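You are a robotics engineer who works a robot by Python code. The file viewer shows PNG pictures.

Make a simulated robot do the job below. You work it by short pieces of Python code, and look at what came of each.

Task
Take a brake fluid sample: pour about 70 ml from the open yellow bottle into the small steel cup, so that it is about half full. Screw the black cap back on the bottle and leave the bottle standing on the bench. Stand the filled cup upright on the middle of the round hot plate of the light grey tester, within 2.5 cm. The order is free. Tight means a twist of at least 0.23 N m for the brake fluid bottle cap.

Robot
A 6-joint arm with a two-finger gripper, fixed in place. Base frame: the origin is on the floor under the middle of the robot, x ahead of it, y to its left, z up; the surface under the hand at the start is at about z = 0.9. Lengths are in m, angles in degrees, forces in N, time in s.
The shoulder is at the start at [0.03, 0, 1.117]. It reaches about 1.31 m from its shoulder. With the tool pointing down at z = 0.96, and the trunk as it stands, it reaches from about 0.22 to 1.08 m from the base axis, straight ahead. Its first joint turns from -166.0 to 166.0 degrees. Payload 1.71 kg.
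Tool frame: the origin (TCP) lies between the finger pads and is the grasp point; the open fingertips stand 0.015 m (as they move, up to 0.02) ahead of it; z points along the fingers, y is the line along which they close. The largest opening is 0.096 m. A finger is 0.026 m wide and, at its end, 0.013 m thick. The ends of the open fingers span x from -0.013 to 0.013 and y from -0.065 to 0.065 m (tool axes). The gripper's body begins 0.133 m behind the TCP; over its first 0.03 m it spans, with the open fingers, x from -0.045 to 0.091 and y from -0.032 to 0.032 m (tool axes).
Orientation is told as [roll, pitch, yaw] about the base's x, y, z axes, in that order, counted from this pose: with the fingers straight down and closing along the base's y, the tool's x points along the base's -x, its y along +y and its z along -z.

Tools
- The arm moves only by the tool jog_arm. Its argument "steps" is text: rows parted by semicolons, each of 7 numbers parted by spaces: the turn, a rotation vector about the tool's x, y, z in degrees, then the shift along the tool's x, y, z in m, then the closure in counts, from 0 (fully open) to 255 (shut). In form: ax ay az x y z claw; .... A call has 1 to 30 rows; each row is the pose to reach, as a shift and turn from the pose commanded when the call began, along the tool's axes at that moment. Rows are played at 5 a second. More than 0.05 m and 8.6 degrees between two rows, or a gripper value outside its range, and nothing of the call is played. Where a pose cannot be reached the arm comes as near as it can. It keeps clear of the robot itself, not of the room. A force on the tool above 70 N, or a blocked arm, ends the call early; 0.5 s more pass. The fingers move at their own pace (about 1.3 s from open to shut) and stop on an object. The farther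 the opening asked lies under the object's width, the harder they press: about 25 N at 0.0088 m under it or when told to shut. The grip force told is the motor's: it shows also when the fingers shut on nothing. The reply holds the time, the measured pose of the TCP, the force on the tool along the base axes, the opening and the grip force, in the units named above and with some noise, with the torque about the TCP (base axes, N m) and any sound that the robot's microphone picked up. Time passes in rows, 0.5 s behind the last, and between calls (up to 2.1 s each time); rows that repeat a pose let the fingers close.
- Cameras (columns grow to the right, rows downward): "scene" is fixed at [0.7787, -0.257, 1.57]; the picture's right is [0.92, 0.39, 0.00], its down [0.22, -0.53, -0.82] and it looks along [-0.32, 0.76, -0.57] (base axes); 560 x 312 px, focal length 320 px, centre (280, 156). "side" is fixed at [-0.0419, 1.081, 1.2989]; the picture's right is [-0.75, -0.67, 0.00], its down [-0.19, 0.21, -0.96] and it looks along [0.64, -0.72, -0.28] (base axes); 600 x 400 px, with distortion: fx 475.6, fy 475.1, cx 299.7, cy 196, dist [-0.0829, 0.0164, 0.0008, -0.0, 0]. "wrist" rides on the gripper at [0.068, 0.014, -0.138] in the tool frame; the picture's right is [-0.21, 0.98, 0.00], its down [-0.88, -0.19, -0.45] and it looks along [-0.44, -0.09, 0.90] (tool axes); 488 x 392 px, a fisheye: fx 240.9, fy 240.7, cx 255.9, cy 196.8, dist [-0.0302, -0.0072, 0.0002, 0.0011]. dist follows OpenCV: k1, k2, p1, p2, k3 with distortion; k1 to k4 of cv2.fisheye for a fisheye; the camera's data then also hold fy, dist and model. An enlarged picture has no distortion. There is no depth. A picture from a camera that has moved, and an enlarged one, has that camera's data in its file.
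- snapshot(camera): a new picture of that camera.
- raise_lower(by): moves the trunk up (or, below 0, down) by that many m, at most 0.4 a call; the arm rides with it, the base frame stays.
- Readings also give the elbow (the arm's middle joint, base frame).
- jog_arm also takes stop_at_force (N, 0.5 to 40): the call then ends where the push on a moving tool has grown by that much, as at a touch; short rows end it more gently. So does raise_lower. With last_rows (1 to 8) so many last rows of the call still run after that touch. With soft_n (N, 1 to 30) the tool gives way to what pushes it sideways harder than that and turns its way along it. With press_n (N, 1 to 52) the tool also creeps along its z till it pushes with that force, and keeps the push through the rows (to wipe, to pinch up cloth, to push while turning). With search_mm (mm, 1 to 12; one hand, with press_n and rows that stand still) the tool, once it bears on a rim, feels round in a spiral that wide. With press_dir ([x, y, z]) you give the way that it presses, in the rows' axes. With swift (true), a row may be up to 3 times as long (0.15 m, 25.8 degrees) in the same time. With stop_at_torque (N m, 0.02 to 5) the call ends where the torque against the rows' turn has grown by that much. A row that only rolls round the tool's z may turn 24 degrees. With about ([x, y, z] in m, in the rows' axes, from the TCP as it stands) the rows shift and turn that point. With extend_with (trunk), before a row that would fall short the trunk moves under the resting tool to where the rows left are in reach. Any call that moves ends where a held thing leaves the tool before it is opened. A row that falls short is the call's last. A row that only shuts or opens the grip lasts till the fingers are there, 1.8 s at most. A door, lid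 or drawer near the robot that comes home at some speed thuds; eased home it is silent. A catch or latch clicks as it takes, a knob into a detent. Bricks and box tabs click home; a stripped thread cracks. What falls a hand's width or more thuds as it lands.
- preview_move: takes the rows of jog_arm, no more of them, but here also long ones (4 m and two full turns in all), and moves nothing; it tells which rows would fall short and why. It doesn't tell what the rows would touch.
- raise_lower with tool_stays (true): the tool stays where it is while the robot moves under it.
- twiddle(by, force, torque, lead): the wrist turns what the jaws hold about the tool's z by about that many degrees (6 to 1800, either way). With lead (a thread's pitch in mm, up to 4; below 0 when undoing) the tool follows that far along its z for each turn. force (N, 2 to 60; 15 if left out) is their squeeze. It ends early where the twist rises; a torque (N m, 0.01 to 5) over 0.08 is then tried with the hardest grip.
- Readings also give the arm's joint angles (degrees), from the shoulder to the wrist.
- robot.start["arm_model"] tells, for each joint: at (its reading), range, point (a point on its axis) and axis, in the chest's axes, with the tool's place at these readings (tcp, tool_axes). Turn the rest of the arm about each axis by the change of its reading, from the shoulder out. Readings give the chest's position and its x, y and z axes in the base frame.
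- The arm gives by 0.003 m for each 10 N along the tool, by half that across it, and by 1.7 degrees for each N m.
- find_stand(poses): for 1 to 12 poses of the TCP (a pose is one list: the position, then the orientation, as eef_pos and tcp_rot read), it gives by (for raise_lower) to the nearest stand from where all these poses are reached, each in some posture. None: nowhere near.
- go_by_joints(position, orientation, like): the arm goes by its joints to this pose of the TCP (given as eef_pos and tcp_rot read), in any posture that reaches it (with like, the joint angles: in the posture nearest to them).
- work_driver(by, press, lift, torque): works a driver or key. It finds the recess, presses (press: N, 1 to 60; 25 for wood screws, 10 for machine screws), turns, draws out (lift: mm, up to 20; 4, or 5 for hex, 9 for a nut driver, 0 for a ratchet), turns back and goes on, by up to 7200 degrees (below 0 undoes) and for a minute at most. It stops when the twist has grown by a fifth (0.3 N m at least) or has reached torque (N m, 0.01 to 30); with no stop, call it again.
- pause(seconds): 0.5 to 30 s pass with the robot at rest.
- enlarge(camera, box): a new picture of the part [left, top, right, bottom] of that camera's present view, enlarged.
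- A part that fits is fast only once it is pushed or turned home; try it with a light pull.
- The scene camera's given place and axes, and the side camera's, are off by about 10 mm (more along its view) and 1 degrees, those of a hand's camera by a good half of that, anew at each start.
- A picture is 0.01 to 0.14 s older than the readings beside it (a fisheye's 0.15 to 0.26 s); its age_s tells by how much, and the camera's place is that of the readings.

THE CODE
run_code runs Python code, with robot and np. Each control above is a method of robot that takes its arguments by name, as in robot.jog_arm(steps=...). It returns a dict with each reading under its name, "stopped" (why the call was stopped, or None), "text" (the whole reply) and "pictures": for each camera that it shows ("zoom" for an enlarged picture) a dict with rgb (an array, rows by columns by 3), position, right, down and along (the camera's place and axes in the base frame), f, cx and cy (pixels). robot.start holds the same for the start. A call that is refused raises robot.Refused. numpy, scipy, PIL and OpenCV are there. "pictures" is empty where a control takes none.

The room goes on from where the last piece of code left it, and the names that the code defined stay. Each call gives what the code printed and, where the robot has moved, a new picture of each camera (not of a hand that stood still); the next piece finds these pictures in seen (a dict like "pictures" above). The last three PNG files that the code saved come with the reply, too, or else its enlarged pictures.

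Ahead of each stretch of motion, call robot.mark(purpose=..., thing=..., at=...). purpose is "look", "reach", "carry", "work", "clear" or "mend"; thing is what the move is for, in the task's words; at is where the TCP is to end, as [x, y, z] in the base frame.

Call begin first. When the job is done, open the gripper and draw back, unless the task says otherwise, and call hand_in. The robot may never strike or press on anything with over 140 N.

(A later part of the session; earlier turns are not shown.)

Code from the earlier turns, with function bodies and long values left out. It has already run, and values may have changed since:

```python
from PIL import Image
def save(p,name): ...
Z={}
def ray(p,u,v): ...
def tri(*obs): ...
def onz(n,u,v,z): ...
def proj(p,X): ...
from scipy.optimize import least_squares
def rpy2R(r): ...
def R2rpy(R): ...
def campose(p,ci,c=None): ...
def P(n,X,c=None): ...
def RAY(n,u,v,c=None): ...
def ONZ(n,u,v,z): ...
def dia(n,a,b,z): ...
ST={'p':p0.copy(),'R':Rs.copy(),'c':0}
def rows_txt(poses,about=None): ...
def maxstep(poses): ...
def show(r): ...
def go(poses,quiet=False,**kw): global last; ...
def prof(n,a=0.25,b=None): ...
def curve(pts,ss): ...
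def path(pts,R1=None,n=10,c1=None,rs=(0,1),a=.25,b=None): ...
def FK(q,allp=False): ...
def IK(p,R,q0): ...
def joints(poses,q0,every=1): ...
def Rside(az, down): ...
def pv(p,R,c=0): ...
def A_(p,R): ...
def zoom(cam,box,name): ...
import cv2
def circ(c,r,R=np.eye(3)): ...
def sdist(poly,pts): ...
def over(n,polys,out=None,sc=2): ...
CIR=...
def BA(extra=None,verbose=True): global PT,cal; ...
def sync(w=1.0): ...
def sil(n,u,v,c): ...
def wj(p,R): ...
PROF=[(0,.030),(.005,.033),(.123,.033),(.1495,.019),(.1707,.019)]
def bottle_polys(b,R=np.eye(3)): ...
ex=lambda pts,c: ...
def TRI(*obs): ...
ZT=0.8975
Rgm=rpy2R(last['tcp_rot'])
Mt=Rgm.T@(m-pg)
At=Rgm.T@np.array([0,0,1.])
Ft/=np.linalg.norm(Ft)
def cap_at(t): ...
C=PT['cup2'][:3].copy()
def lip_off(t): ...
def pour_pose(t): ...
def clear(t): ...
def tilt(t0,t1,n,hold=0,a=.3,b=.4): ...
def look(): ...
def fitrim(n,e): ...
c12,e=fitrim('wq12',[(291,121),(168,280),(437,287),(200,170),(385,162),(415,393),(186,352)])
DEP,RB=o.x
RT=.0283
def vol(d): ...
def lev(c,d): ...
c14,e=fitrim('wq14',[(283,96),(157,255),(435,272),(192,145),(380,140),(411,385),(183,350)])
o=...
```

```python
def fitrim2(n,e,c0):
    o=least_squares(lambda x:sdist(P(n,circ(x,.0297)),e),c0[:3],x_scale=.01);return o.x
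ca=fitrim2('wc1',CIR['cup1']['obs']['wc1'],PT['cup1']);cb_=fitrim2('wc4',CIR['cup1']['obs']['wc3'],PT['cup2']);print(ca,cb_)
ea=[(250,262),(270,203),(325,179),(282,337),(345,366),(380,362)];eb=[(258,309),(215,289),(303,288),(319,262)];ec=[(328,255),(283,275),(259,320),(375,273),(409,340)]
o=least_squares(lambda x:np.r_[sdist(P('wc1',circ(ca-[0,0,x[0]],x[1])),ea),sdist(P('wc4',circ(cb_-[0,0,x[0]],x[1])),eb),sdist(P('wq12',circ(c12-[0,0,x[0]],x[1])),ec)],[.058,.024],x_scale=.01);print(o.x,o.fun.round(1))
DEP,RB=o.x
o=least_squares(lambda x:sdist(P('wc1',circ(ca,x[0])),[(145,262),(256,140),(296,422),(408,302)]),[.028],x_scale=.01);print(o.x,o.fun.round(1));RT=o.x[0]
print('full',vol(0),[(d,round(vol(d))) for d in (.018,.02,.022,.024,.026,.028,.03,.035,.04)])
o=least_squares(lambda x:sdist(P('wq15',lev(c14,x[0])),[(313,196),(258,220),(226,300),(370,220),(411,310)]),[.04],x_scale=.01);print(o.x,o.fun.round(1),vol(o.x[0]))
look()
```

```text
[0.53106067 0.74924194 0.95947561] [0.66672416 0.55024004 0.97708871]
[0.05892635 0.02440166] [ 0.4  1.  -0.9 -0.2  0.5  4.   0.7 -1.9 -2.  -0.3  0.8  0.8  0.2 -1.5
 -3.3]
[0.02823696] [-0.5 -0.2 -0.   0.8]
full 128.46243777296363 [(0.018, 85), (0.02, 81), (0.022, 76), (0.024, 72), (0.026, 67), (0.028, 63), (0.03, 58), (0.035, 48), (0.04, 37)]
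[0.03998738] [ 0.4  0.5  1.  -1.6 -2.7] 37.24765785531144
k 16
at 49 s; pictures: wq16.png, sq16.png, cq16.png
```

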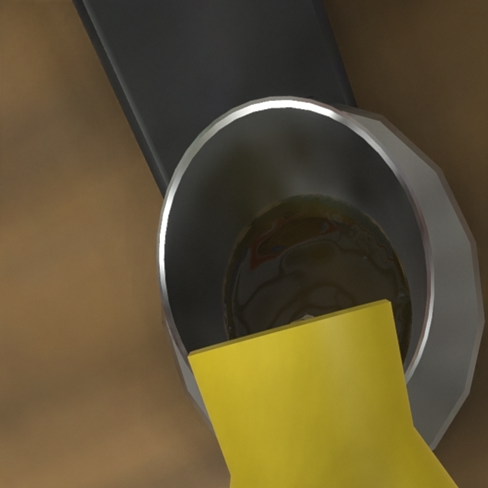

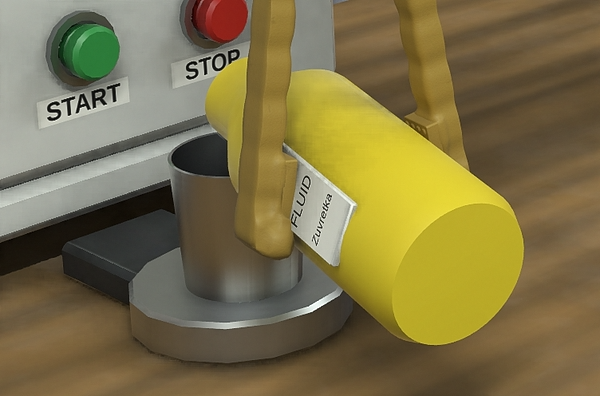

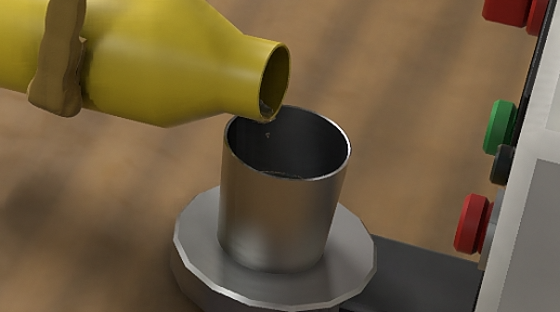

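```python
cs=fitrim2('cq16',[(223,135),(352,148),(280,105),(295,180)],C);print(cs)
def lv(n,c,e):
    o=least_squares(lambda x:sdist(P(n,lev(c,x[0])),e),[.03],x_scale=.01);print(n,o.x.round(4),o.fun.round(1),round(vol(o.x[0]),1));return o.x[0]
lv('cq16',C,[(277,171)]);lv('wq16',c14,[(311,194),(256,217),(223,300),(370,217)])
r=tilt(81.5,83.5,5,hold=8);look()
for d in(.03,.027,.025,.022): print(d,round(vol(d)),P('cq17',lev(C,d))[:,1].min().round(1))
```

```text
[0.66756335 0.54487098 0.9820275 ]
cq16 [0.0373] [-0.] 42.9
wq16 [0.0378] [-0.8  0.7  1.6 -1.5] 41.7
tilt 83.5 t 53.6 err [ 0.0004  0.0004 -0.0012] [-0.2, -3.7, 169.9] F [0.12, 0.0, -2.8] [-0.5, 0.3, -3.1] T [-0.02, -0.02, 0.0] None []
k 17
0.03 58 158.1
0.027 65 153.0
0.025 69 149.6
0.022 76 144.5
at 54 s; pictures: scene, wrist, side, wq17.png, sq17.png, cq17.png
```

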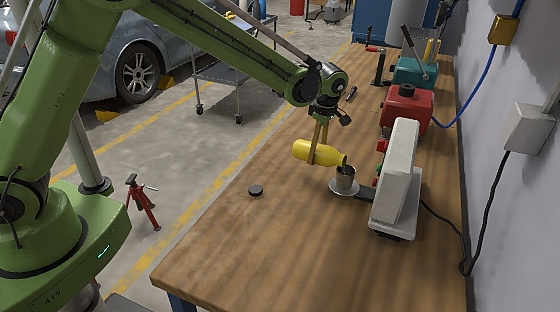

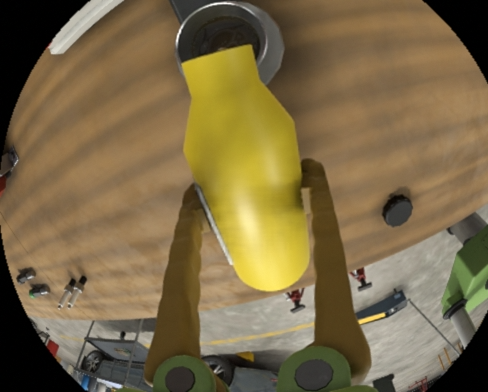

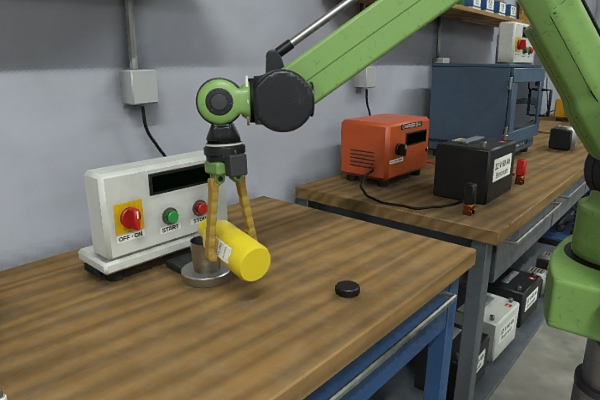

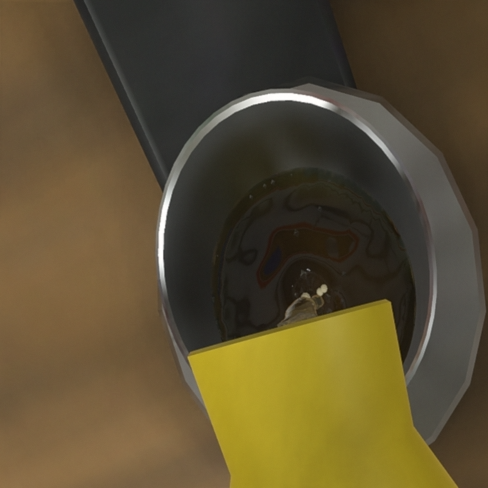

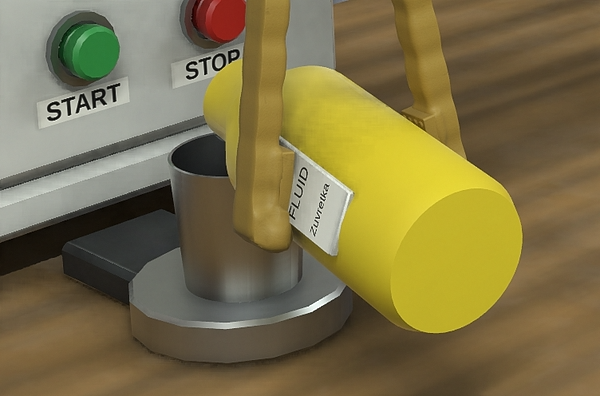

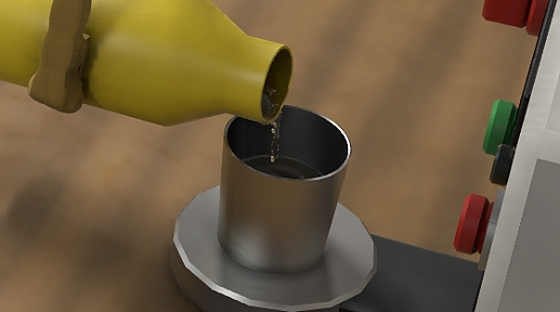

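```python
r=tilt(83.5,72,6,hold=0);look()
```

```text
tilt 72 t 58.0 err [-0.0005  0.0008  0.0007] [0.1, 8.0, 170.0] F None [-0.2, 0.1, -1.8] T [0.0, -0.05, 0.01] None []
k 18
at 59 s; pictures: scene, wrist, side, wq18.png, sq18.png, cq18.png
```

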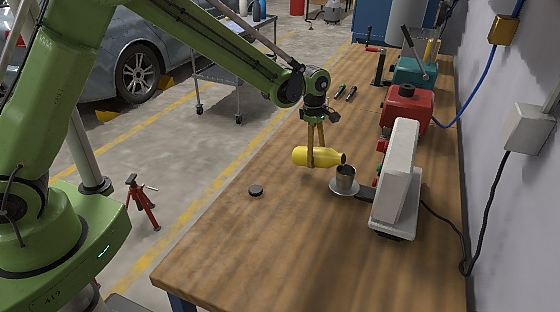

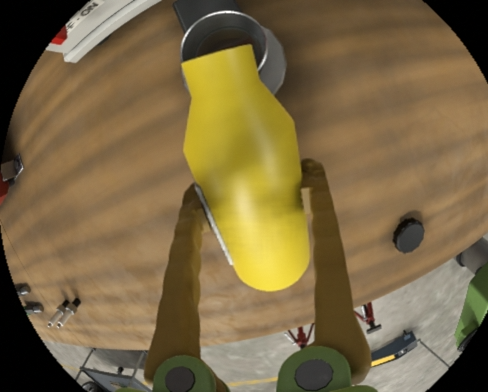

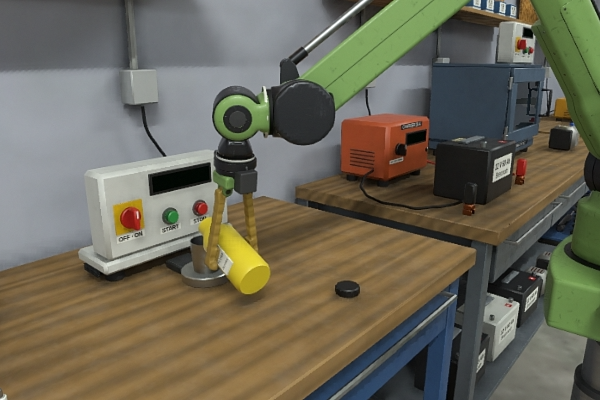

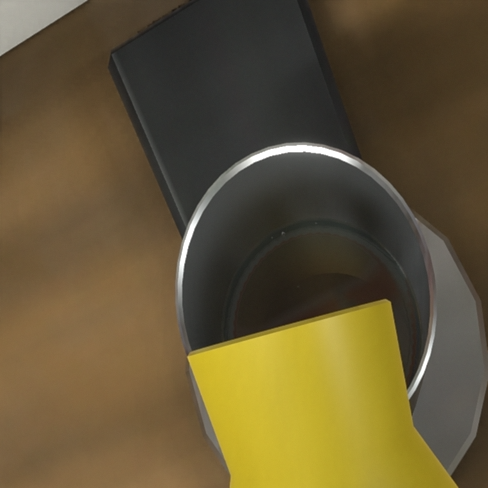

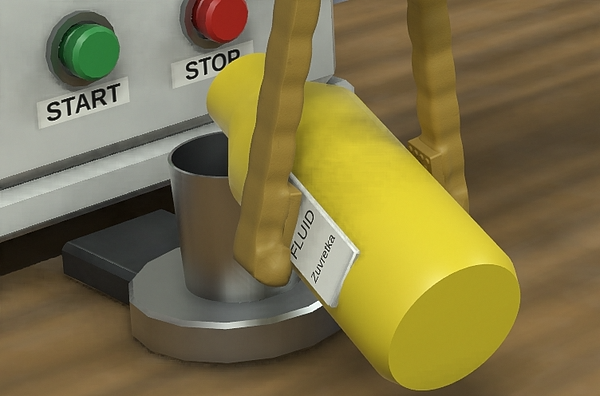

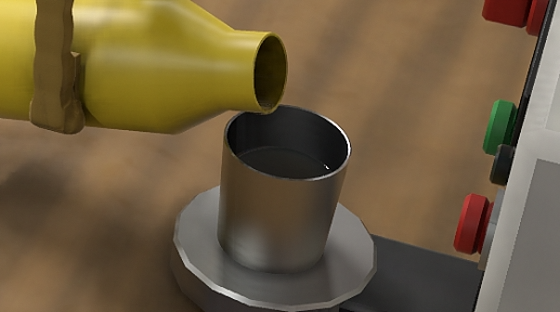

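```python
c18,e=fitrim('wq18',[(302,142),(176,300),(437,295),(208,187),(385,176),(415,398),(187,352)])
lv('cq18',C,[(277,147),(240,154)]);lv('wq18',c18,[(316,219),(258,243),(222,320),(380,244)])
sync(.7)
B=np.array([0.809,0.187,0.9767])
robot.mark(purpose='carry',thing='yellow bottle',at=B.tolist())
pl=path([[0.562,0.56,1.025],[0.61,0.33,1.03],B+[-.003,0,.05],B+[0,0,.005]],Rgm,n=25,rs=(0,.8),a=.35,b=.4)
print(maxstep(pl));t=robot.preview_move(steps=rows_txt(pl))['text'];print(t)
def bottle_pts(p,R):
    A=R@At;F=R@Ft;Rb=np.stack([F,np.cross(A,F),A],1);b=p+R@Mt-A*.1707
    return np.concatenate([circ(b+A*h,np.interp(h,*zip(*PROF)),Rb)[::6] for h in np.linspace(0,.1707,35)])
mn=[]
for p,R,c in pl:
    X=bottle_pts(p,R);d=np.hypot(np.maximum(np.linalg.norm(X[:,:2]-C[:2],axis=1)-.03,0),np.maximum(X[:,2]-C[2],0)).min();mn.append((round(d,3),round(X[:,2].min()-ZT,3)))
print(np.array(mn).T)
if t.startswith('every') and min(a for a,b in mn)>.007:
    r=go(pl)
    if not r['stopped']:
        sync(.7)
        r=go([(np.array([*ST['p'][:2],z]),Rgm,130) for z in np.linspace(ST['p'][2],.972,6)[1:]],stop_at_force=3)
    zoom('wrist',[90,5,390,330],'wb20');zoom('side',[250,148,330,230],'sb20');zoom('scene',[320,225,420,312],'cb20')
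```

```text
cq18 [0.0236] [ 0.5 -0.6] 72.5
wq18 [0.0239] [-0.3  1.   1.3 -2.3] 71.8
(np.float64(0.0281), np.float64(4.26))
every row is in reach
[[0.011 0.017 0.024 0.032 0.042 0.052 0.064 0.079 0.095 0.112 0.129 0.147
  0.165 0.183 0.202 0.221 0.242 0.263 0.282 0.299 0.313 0.322 0.326 0.327
  0.327]
 [0.037 0.041 0.046 0.051 0.054 0.055 0.054 0.053 0.051 0.05  0.049 0.048
  0.047 0.047 0.047 0.048 0.048 0.048 0.045 0.04  0.033 0.023 0.014 0.007
  0.005]]
clock: 63.9
eef_pos: [0.8082, 0.1865, 0.9799]
tcp_rot: [-1.1, 79.8, 159.1]
force: [0.6, -0.3, -2.1]
torque: [-0.01, 0.0, -0.02]
grip_width: 0.066
gripper_force: 25.0
joint angles: [-27.1, 44.8, 0.0, 162.0, -77.2, 47.7, -98.2]
elbow: [0.3415, 0.1591, 1.4722]
joints allow a turn about the tool's z of: [270.0, -70.0]
trunk travel left (down, up): [-0.284, 0.106]
chest position: [0.0187, -0.0005, 1.1169]
chest axes: [[0.9999, 0.0, -0.0159], [0.0, 1.0, -0.0001], [0.0159, 0.0001, 0.9999]]
clock: 65.2
eef_pos: [0.808, 0.1872, 0.9757]
tcp_rot: [1.2, 80.0, 161.3]
force: [-0.8, 0.2, -2.8]
torque: [-0.03, 0.02, -0.04]
grip_width: 0.066
gripper_force: 24.1
joint angles: [-27.2, 45.2, 0.0, 162.3, -77.6, 47.7, -98.3]
elbow: [0.346, 0.1627, 1.4672]
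joints allow a turn about the tool's z of: [270.0, -70.0]
trunk travel left (down, up): [-0.284, 0.106]
chest position: [0.0188, -0.0005, 1.1169]
chest axes: [[0.9999, 0.0, -0.016], [0.0, 1.0, -0.0001], [0.016, 0.0001, 0.9999]]
stopped in row 4: the force on the tool changed by as much as was asked; the commanded pose now lies on the row's line, as far along as the tool got
at 65 s; pictures: scene, wrist, side, wb20.png, sb20.png, cb20.png
```

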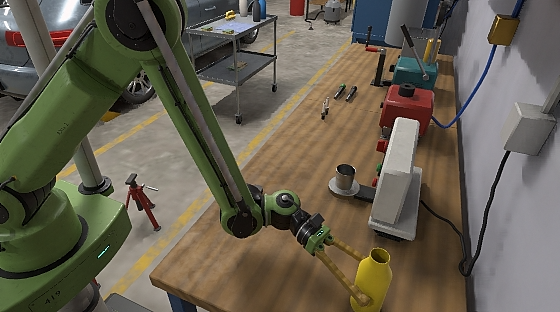

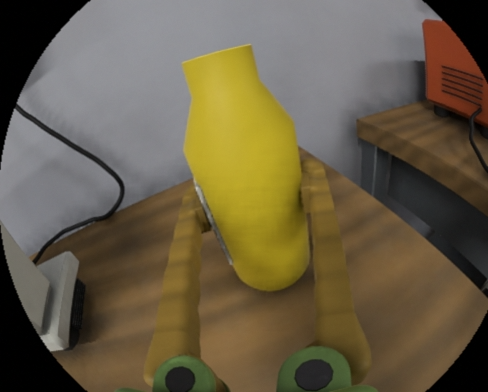

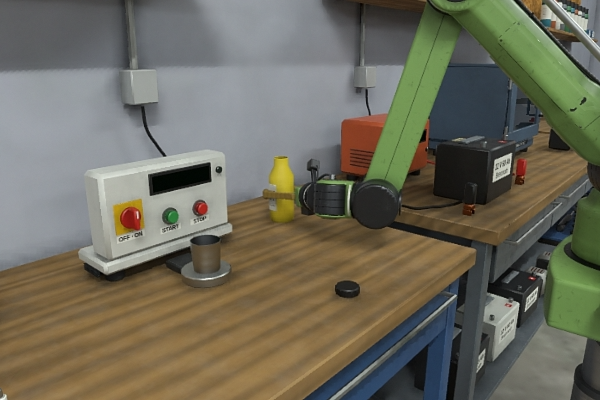

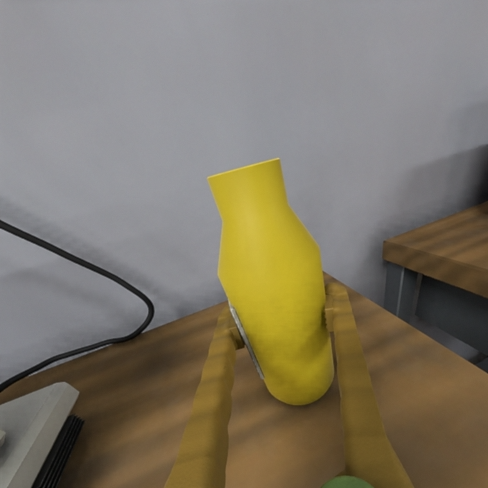

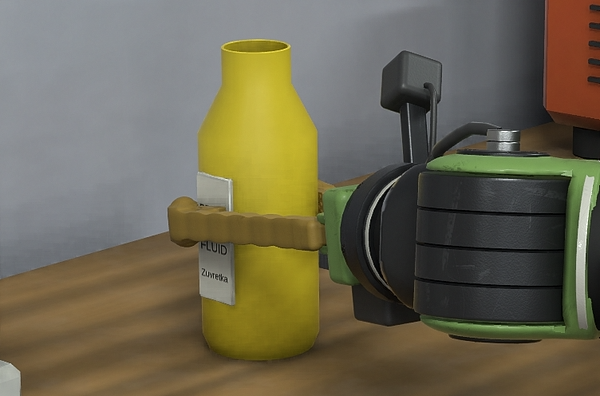

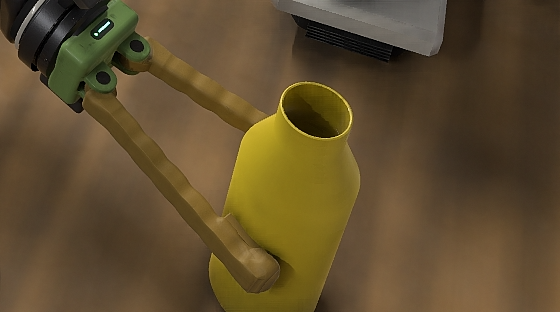

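```python
pB=np.array(last['eef_pos']);capP=PT['cap'].copy();Rk=rpy2R([0,0,170])
c_=ST['c'];ST['c']=0
pl=path([pB-0.11*Rgm[:,2]+[0,0,.008],[0.50,0.36,1.0],[*capP[:2],0.985],[*capP[:2],0.95]],Rk,n=19,c1=60,rs=(.15,.92),a=.25,b=.35)
ST['c']=c_
pl=[(p,R,0 if i<7 else 60*(i-6)/12) for i,(p,R,c) in enumerate(pl)]
t=robot.preview_move(steps=rows_txt(pl))['text'];print(maxstep(pl),t)
for p,R,c in pl: print(p.round(3),*wj(p,R),round(c))
```

```text
(np.float64(0.0323), np.float64(6.44)) every row is in reach
[0.803 0.189 0.977] [0.57  0.274 1.021] [-27. -76.  48. -99.] 0
[0.789 0.194 0.98 ] [0.556 0.279 1.024] [-28. -77.  49. -99.] 0
[0.768 0.203 0.985] [0.534 0.287 1.029] [-30. -77.  50. -99.] 0
[0.741 0.215 0.99 ] [0.509 0.298 1.043] [ -32.  -75.   53. -100.] 0
[0.713 0.228 0.995] [0.485 0.308 1.069] [ -34.  -69.   55. -103.] 0
[0.684 0.243 0.998] [0.465 0.318 1.098] [ -36.  -62.   58. -107.] 0
[0.656 0.259 1.   ] [0.448 0.328 1.125] [ -38.  -56.   61. -110.] 0
[0.628 0.276 1.001] [0.435 0.339 1.15 ] [ -40.  -49.   65. -112.] 5
[0.601 0.293 1.001] [0.424 0.349 1.171] [ -42.  -43.   68. -114.] 10
[0.574 0.311 1.001] [0.416 0.36  1.191] [ -43.  -37.   71. -116.] 15
[0.548 0.329 1.   ] [0.41  0.371 1.207] [ -44.  -31.   74. -118.] 20
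[0.521 0.347 0.999] [0.406 0.381 1.221] [ -45.  -25.   77. -119.] 25
[0.494 0.366 0.997] [0.404 0.392 1.231] [ -46.  -20.   80. -120.] 30
[0.469 0.384 0.994] [0.405 0.402 1.237] [ -47.  -14.   83. -120.] 35
[0.447 0.4   0.989] [0.409 0.411 1.238] [ -47.   -8.   86. -121.] 40
[0.431 0.413 0.979] [0.415 0.417 1.23 ] [ -47.   -3.   88. -122.] 45
[0.422 0.42  0.965] [0.42  0.42  1.217] [ -47.   -0.   90. -123.] 50
[0.42  0.421 0.954] [0.42  0.421 1.206] [ -47.    0.   90. -123.] 55
[0.42  0.421 0.95 ] [0.42  0.421 1.202] [ -47.    0.   90. -123.] 60
at 65 s; pictures: scene, wrist, side
```

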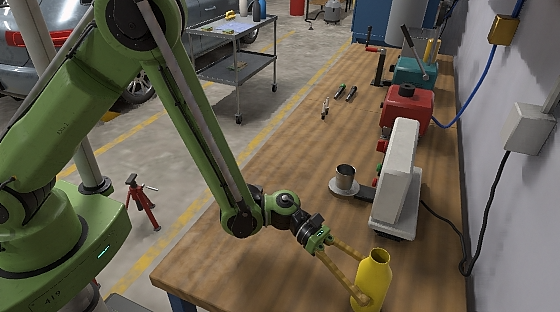

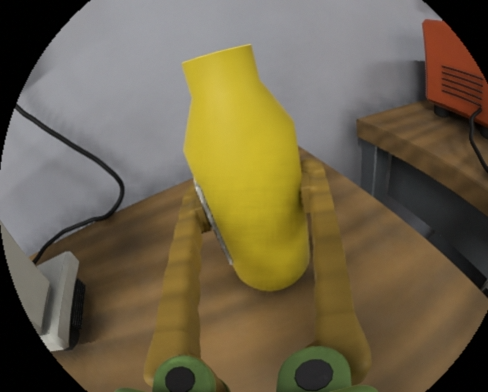

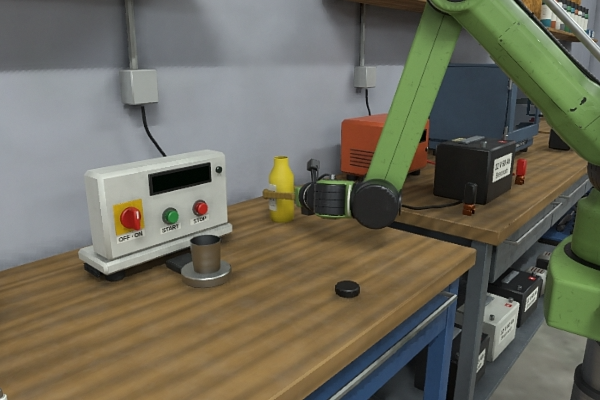

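```python
robot.mark(purpose='clear',thing='yellow bottle',at=pB.tolist())
r=go([(ST['p'],ST['R'],0)])
robot.mark(purpose='reach',thing='black cap',at=[*capP[:2].round(4).tolist(),0.919])
r=go(pl)
zoom('scene',[320,225,420,312],'cb21');zoom('side',[250,148,330,230],'sb21')
zoom('side',[305,235,390,305],'sk21');zoom('scene',[222,150,288,205],'ck21');zoom('wrist',[170,100,330,240],'wk21')
```

```text
clock: 66.2
eef_pos: [0.808, 0.1867, 0.9756]
tcp_rot: [-0.7, 80.2, 159.6]
force: [0.5, 0.3, -1.1]
mean force: [0.12, -0.37, -0.69]
torque: [0.0, 0.02, 0.0]
grip_width: 0.096
gripper_force: 0.1
joint angles: [-27.1, 45.4, 0.0, 162.5, -78.0, 47.6, -97.7]
elbow: [0.3447, 0.1583, 1.4686]
joints allow a turn about the tool's z of: [270.0, -70.0]
trunk travel left (down, up): [-0.284, 0.106]
chest position: [0.0186, -0.0005, 1.1169]
chest axes: [[0.9999, 0.0, -0.0158], [0.0, 1.0, -0.0001], [0.0158, 0.0001, 0.9999]]
clock: 70.4
eef_pos: [0.4212, 0.422, 0.9488]
tcp_rot: [0.0, 0.3, 170.0]
force: [0.1, -0.3, -0.5]
torque: [0.03, 0.0, 0.0]
grip_width: 0.075
gripper_force: 0.1
joint angles: [-48.7, 22.3, 0.0, 143.8, -1.0, 89.2, -121.2]
elbow: [0.1559, 0.1436, 1.577]
joints allow a turn about the tool's z of: [290.0, -50.0]
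trunk travel left (down, up): [-0.284, 0.106]
chest position: [0.0182, -0.0006, 1.1169]
chest axes: [[0.9999, 0.0, -0.0154], [0.0, 1.0, 0.0], [0.0154, 0.0, 0.9999]]
at 70 s; pictures: scene, wrist, side, sk21.png, ck21.png, wk21.png
```

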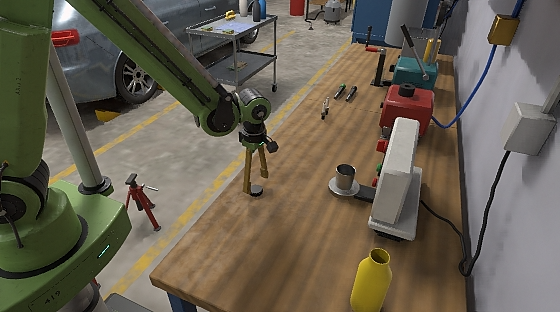

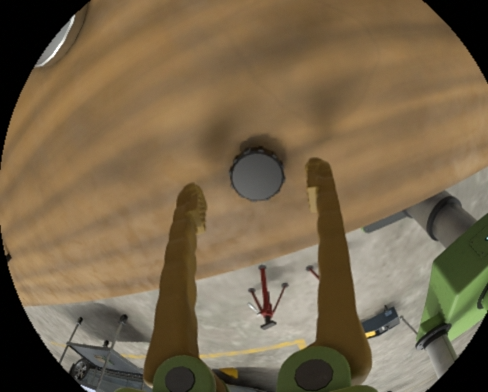

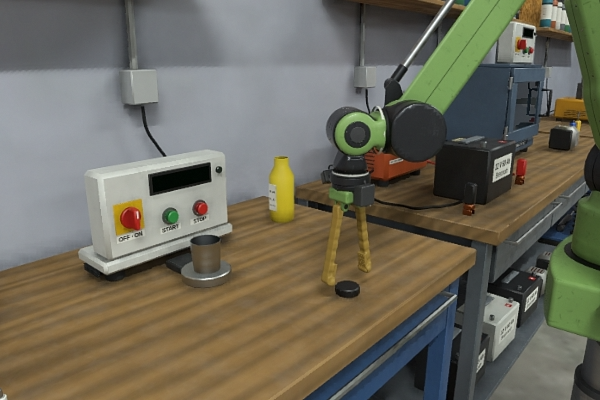

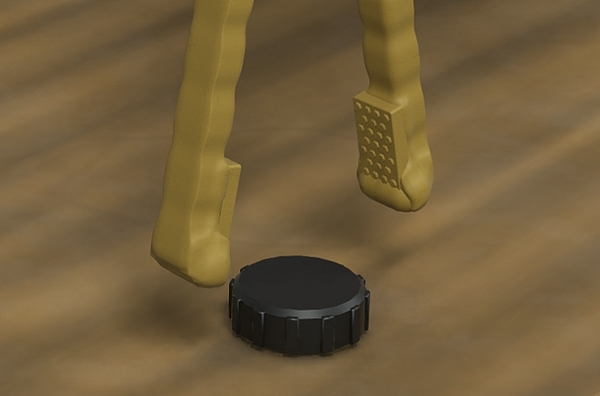

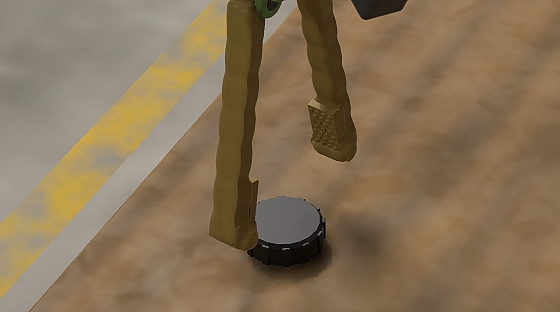

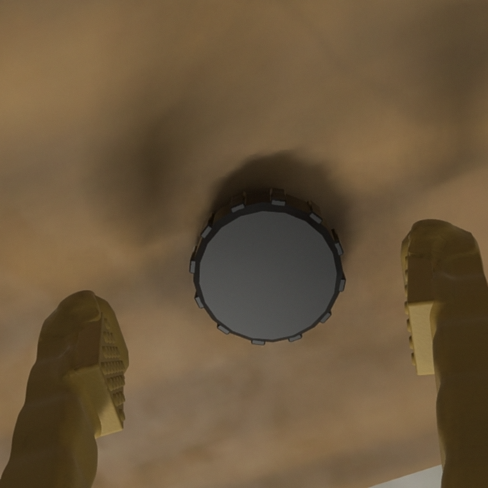

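```python
zoom('wrist',[170,100,330,240],'wk22')
print(np.abs(Z['wk22']['rgb'].astype(float)-Z['wk21']['rgb']).mean(),Z['wk22']['position'],Z['wk21']['position'],Z['wk22']['along'],Z['wk21']['along'])
p21=np.array(last['eef_pos']);R21=rpy2R(last['tcp_rot'])
CIR['capc']=dict(x0=[.42,.4214,.9134,.019],obs={'wk21':[(199,275),(338,275),(268,211),(268,339)],'sk':[(199,160),(412,160),(303,112),(303,207)],'ck':[(235,139),(335,139),(285,107),(285,171)]})
PADS=[('wk21',1,1,404,302),('wk21',-1,1,418,374),('wk21',1,-1,99,362),('wk21',-1,-1,123,429),('sk21',1,1,354,97),('sk21',-1,1,391,114),('ck21',-1,-1,308,105),('ck21',1,-1,327,112)]
CIR['pad']=dict(x0=[.009,.034,-.02,0],obs={})
def ex(pts,c):
    r=[(pts['cup2'][3]-pts['cup1'][3])/.0001,pts['pad'][3]/.001];a,b,z,_=pts['pad']
    for n,sx,sy,u,v in PADS: r+=list((P(n,p21+R21@[sx*a,sy*b,z],c)-[u,v])/1.5)
    return r
o=BA(ex);print(o.fun[-16:].round(1))
save(Z['cb21'],'cb21.png');save(Z['sb21'],'sb21.png')
```

```text
12.450368964436084 [0.4832 0.3962 1.086 ] [0.4832 0.3962 1.086 ] [-0.407   0.1647 -0.8985] [-0.407   0.1647 -0.8985]
cost 64.40198179094293 169
[[  1.3 -11.1   3.2]
 [  1.5  -1.6   2.2]
 [  1.2  -0.3  -6.4]] [[ 0.65  0.37  0.18]
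 [-0.03  0.18 -1.15]
 [-0.35 -0.26  0.5 ]]
mouth [0.8096 0.1882 1.069 ] [0.9 0.5 0.5]
cap [0.4201 0.42   0.9143] [0.5 0.6 0.8]
plate [0.6697 0.5496 0.9176] [0.7 0.7 0.9]
corner [0.3231 0.0547 0.8989] [0.6 0.6 1. ]
red [0.756  0.484  1.0085] [0.8 1.  1. ]
green [0.7561 0.5591 1.0082] [0.8 1.  1. ]
corner2 [1.0164 0.0524 0.8979] [2.6 1.5 1.4]
cup1 [0.5318 0.748  0.9589 0.0298] [0.2 0.3 0.7 0.1]
cup0 [0.5018 0.823  0.9589 0.0298] [0.5 0.5 0.7 0.1]
cup2 [0.6672 0.5488 0.9783 0.0298] [0.3 0.3 0.7 0.1]
capc [0.4199 0.4203 0.9149 0.0199] [0.2 0.2 0.7 0.1]
pad [ 0.0086  0.033  -0.02    0.    ] [0.2 0.2 0.7 1. ]
[ 2.   0.7 -1.   0.1 -0.2  1.   0.4 -0.3 -1.6  0.3 -1.2 -0.4 -0.3  0.1
  4.   2.6]
at 70 s; pictures: wk22.png, cb21.png, sb21.png
```

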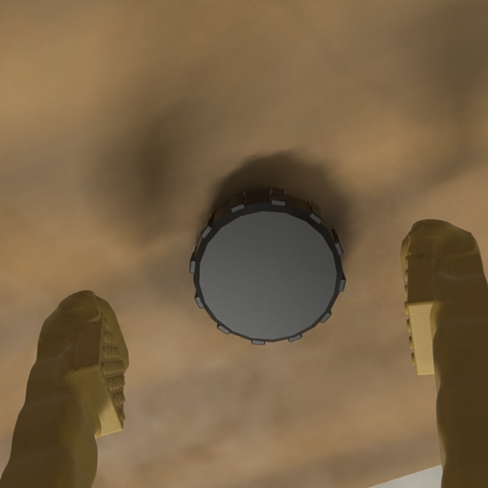

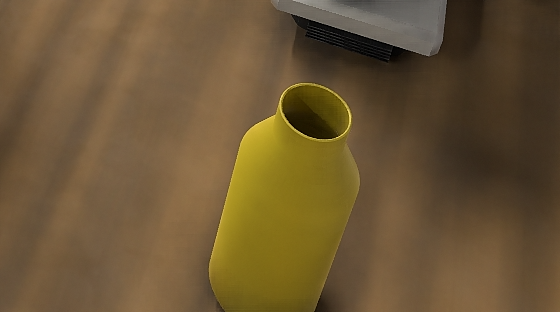

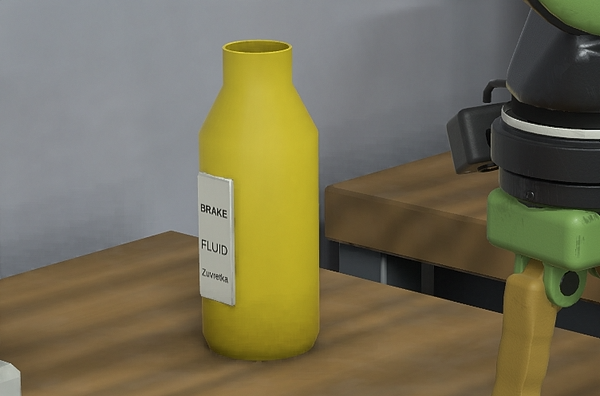

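```python
capP=PT['capc'][:3].copy();sync(.8)
K=np.array([*capP[:2],0.9205])
r=go(path([K],Rk,n=5,c1=95,a=.4,b=.5))
zoom('side',[305,245,390,310],'sk23');zoom('scene',[222,155,288,205],'ck23');zoom('wrist',[170,110,330,250],'wk23')
```

```text
clock: 71.7
eef_pos: [0.4189, 0.4196, 0.9205]
tcp_rot: [-0.1, 0.2, 170.0]
force: [-0.7, -0.8, 0.5]
torque: [0.0, -0.01, 0.01]
grip_width: 0.062
gripper_force: 0.1
joint angles: [-48.6, 25.3, 0.0, 147.6, -0.8, 89.3, -121.4]
elbow: [0.1708, 0.1603, 1.5695]
joints allow a turn about the tool's z of: [290.0, -50.0]
trunk travel left (down, up): [-0.284, 0.106]
chest position: [0.0183, -0.0007, 1.1169]
chest axes: [[0.9999, 0.0, -0.0155], [0.0, 1.0, 0.0001], [0.0155, -0.0001, 0.9999]]
at 72 s; pictures: scene, wrist, side, sk23.png, ck23.png, wk23.png
```

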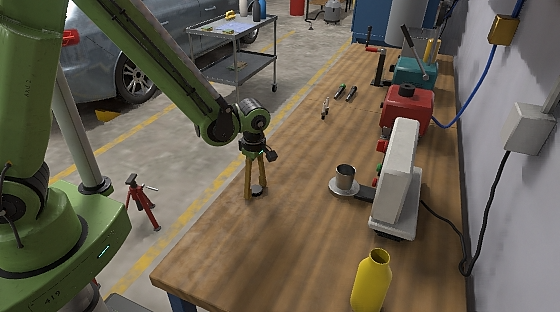

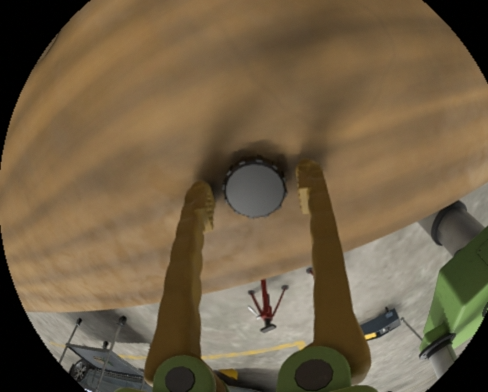

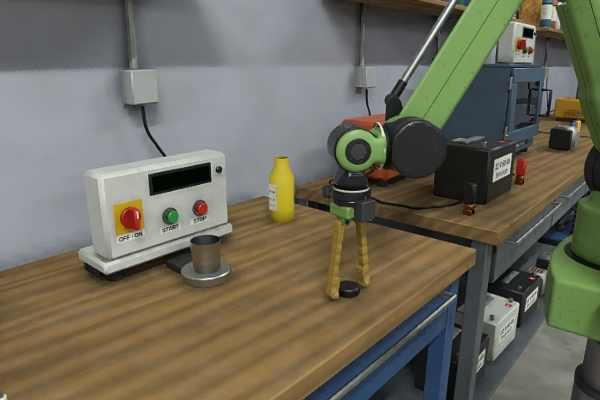

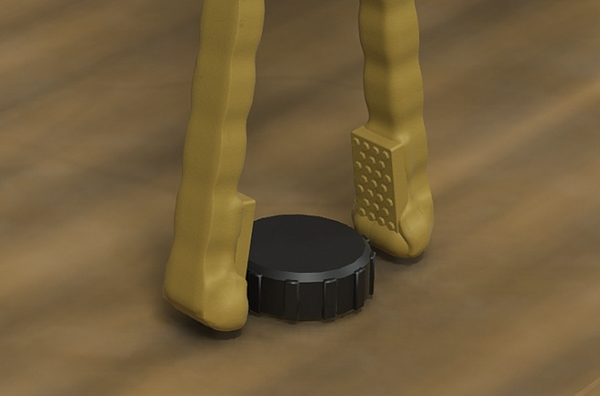

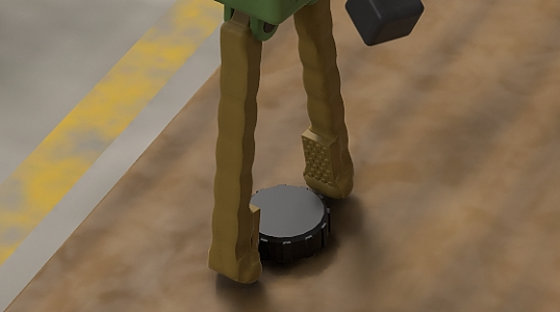

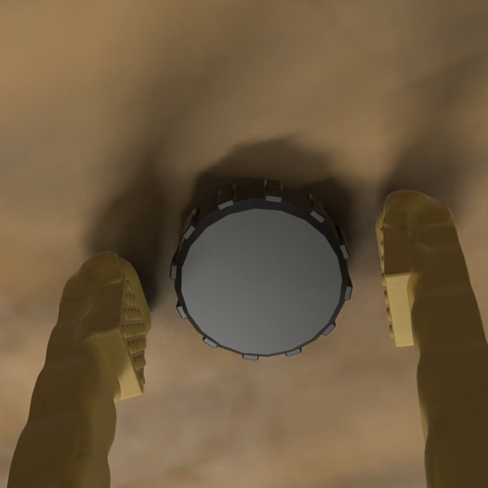

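```python
def fitc(n,e,rad,c0):
    o=least_squares(lambda x:sdist(P(n,circ(x,rad)),e),c0[:3],x_scale=.01);return o.x
p23=np.array(last['eef_pos']);R23=rpy2R(last['tcp_rot'])
c=fitc('wk23',[(182,282),(341,280),(262,209),(261,353)],PT['capc'][3],capP);print(c,R23.T@(c-p23),R23.T@(capP-p23))
polys=[]
for z in (.015,.02):
  for sy in (1,-1):
    polys.append(p23+np.array([[x,sy*.037,z] for x in np.linspace(-.013,.013,60)])@R23.T)
over('sk23',polys+[circ([*capP[:2],.8985],.022),circ(capP,.0199)])
```

```text
[0.41923896 0.41948943 0.91207603] [3.23600172e-04 6.47328885e-05 8.42505223e-03] [ 0.0008299  -0.0008137   0.00560629]
at 72 s; pictures: o_sk23.png
```

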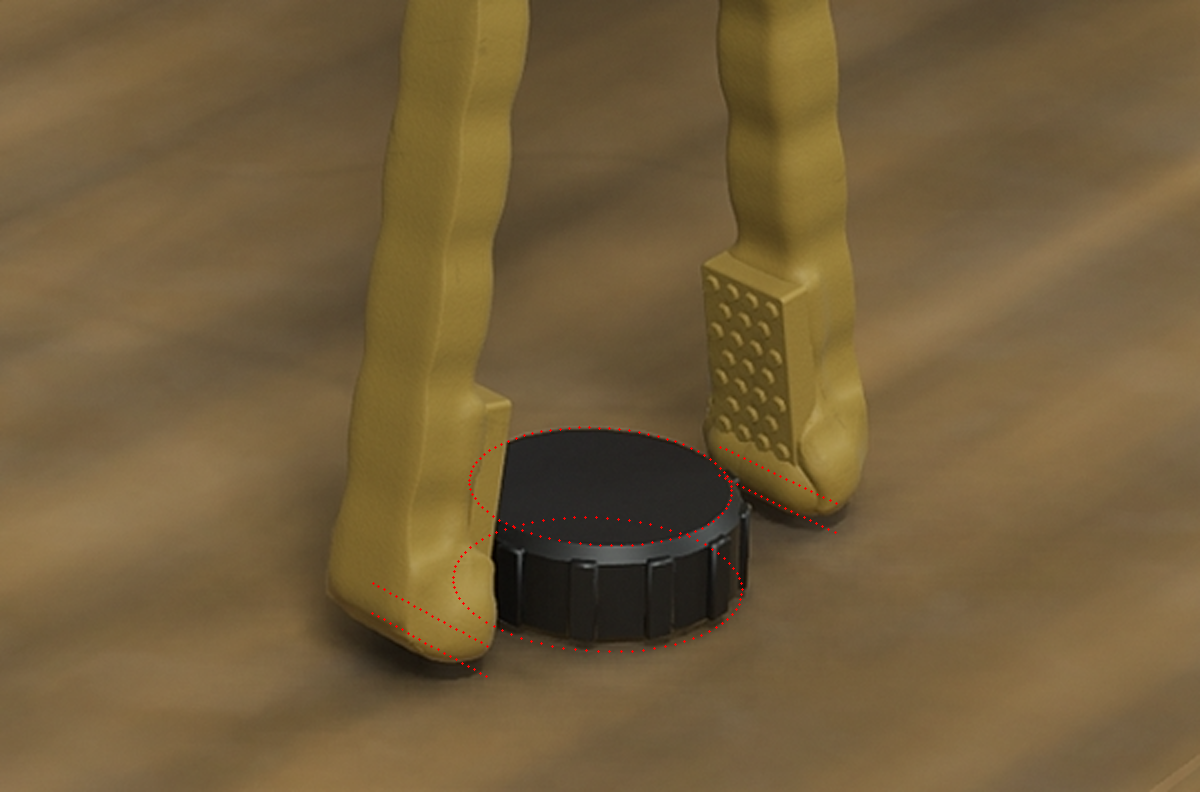

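```python
K2=ST['p']+[.0005,0,-.001]
r=go([(K2,Rk,105),(K2,Rk,200)])
zoom('side',[305,245,390,310],'sk24');zoom('scene',[222,155,288,205],'ck24');zoom('wrist',[170,110,330,250],'wk24')
```

```text
clock: 72.7
eef_pos: [0.4198, 0.4201, 0.92]
tcp_rot: [0.0, 0.2, 170.0]
force: [0.6, 0.0, 0.3]
torque: [0.03, 0.01, -0.01]
grip_width: 0.0432
gripper_force: 24.7
joint angles: [-48.5, 25.5, 0.0, 147.7, -0.7, 89.3, -121.4]
elbow: [0.1718, 0.1625, 1.5699]
joints allow a turn about the tool's z of: [290.0, -50.0]
trunk travel left (down, up): [-0.284, 0.106]
chest position: [0.0185, -0.0005, 1.1169]
chest axes: [[0.9999, 0.0, -0.0156], [0.0, 1.0, -0.0001], [0.0156, 0.0001, 0.9999]]
at 73 s; pictures: scene, wrist, side, sk24.png, ck24.png, wk24.png
```

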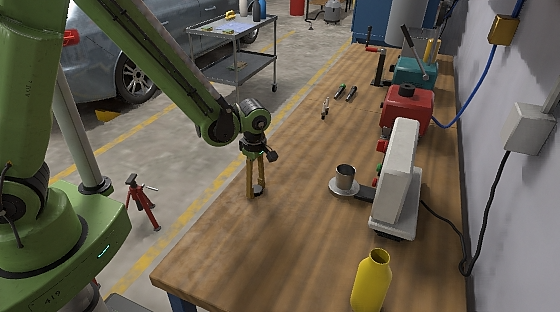

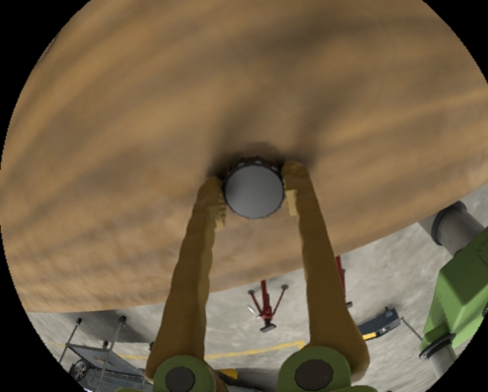

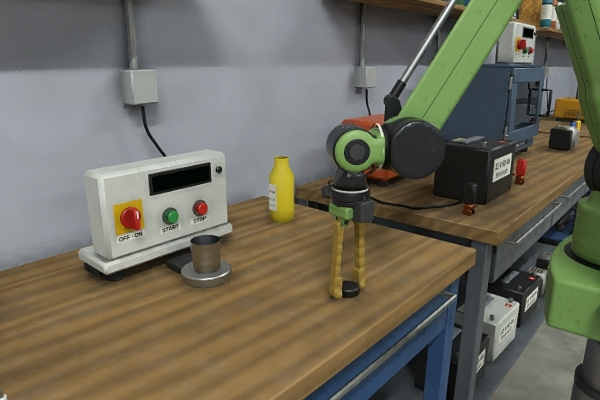

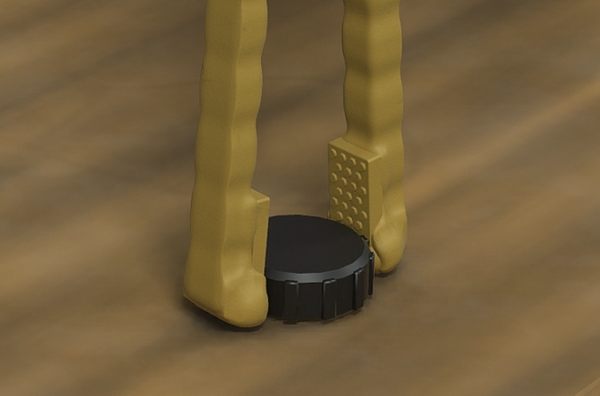

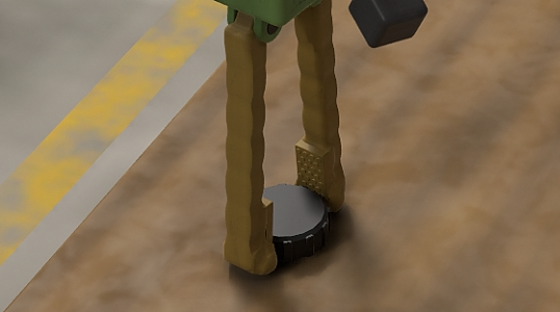

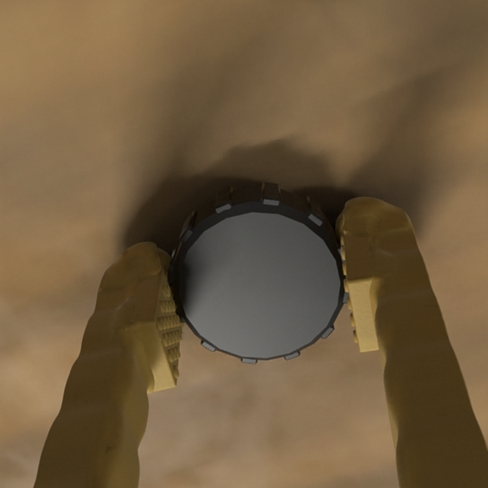

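```python
m2,e=TRI(('sb21',257.5,46),('cb21',315.5,112));print(m2,e,TRI(('sb7',255,46),('cb7',318,111)),TRI(('sb7',255,46),('cb7',318,111),('wb7',243,168)))
sync(.8)
Rs0=rpy2R([0,0,181]);HV=np.array([*m2[:2],1.099])
pl=path([[0.421,0.419,0.975],[0.70,0.255,1.135],[*m2[:2],1.135],HV],Rs0,n=20,a=.3,b=.45)
t=robot.preview_move(steps=rows_txt(pl))['text'];print(maxstep(pl),t);print(np.array([p for p,_,_ in pl[-7:]]).round(3))
if t.startswith('every'):
    robot.mark(purpose='carry',thing='black cap',at=[*m2[:2].round(4).tolist(),1.085])
    r=go(pl)
    zoom('side',[250,122,314,186],'sk25');zoom('scene',[355,215,420,280],'ck25');zoom('wrist',[170,110,330,250],'wk25')
```

```text
[0.8082662  0.18479414 1.06860462] [0.0002, 0.0002] (array([0.80930167, 0.18582159, 1.06868119]), [0.0001, 0.0001]) (array([0.80918505, 0.18635949, 1.06928091]), [0.0005, 0.0009, 0.0013])
(np.float64(0.0373), np.float64(0.64)) every row is in reach
[[0.734 0.233 1.133]
 [0.76  0.216 1.135]
 [0.781 0.202 1.132]
 [0.798 0.191 1.124]
 [0.806 0.186 1.112]
 [0.808 0.185 1.102]
 [0.808 0.185 1.099]]
clock: 77.0
eef_pos: [0.808, 0.1835, 1.0968]
tcp_rot: [0.1, 0.0, -179.5]
force: [-0.3, -0.4, -0.4]
torque: [0.0, -0.01, -0.02]
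grip_width: 0.0432
gripper_force: 24.8
joint angles: [-13.7, 30.8, 0.0, 113.5, -0.3, 89.0, -166.9]
elbow: [0.2815, 0.0613, 1.5473]
joints allow a turn about the tool's z of: [340.0, 0.0]
trunk travel left (down, up): [-0.284, 0.106]
chest position: [0.0186, -0.0005, 1.1169]
chest axes: [[0.9999, 0.0, -0.0158], [0.0, 1.0, -0.0001], [0.0158, 0.0001, 0.9999]]
at 77 s; pictures: scene, wrist, side, sk25.png, ck25.png, wk25.png
```

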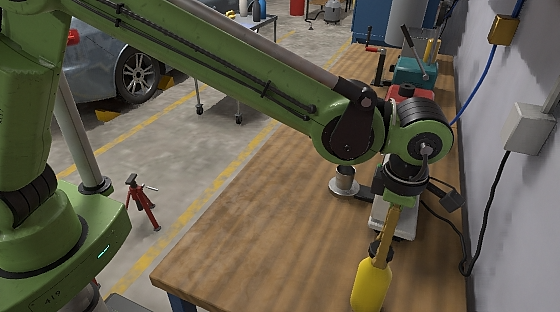

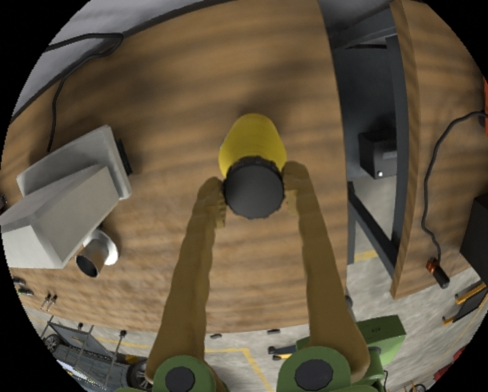

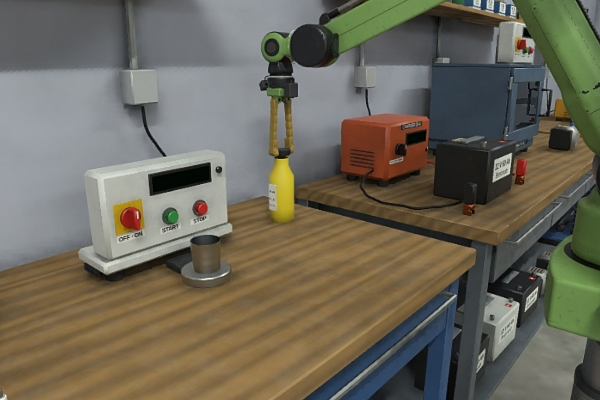

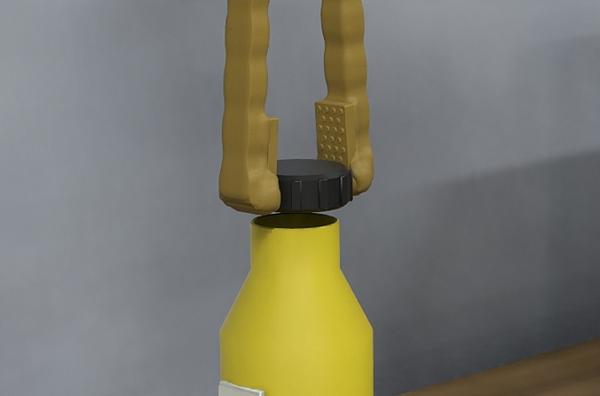

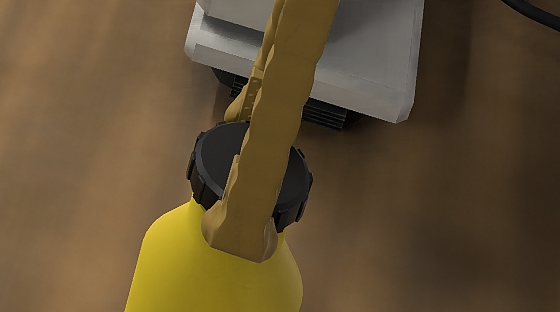

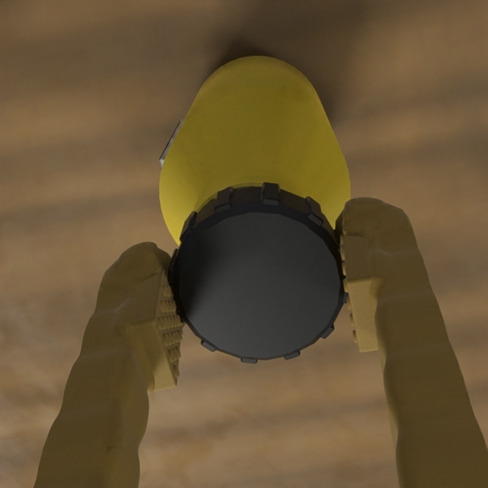

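```python
p25=np.array(last['eef_pos']);R25=rpy2R(last['tcp_rot'])
def overc(n,polys,box,sc=5,gain=1.0):
    im=np.clip(255*(Z[n]['rgb'][box[1]:box[3],box[0]:box[2]]/255.)**(1/gain),0,255).astype(np.uint8)
    im=cv2.resize(im,None,fx=sc,fy=sc,interpolation=cv2.INTER_CUBIC)
    for X in polys:
        for u,v in P(n,np.atleast_2d(X))[::4]: cv2.circle(im,(int((u-box[0])*sc),int((v-box[1])*sc)),1,(255,0,0),-1)
    Image.fromarray(im).save('o_'+n+'.png')
ct=p25+R25@[0,0,.0055]
polys=[circ(ct,.0199),circ(ct-[0,0,.015],.022)]+bottle_polys([*m2[:2],m2[2]-.1707])
overc('sk25',polys,(210,140,390,300),5,1.5);overc('ck25',polys,(130,100,330,290),5,1.5);overc('wk25',polys,(130,40,390,380),3,1.5)
```

```text
at 77 s; pictures: o_sk25.png, o_ck25.png, o_wk25.png
```

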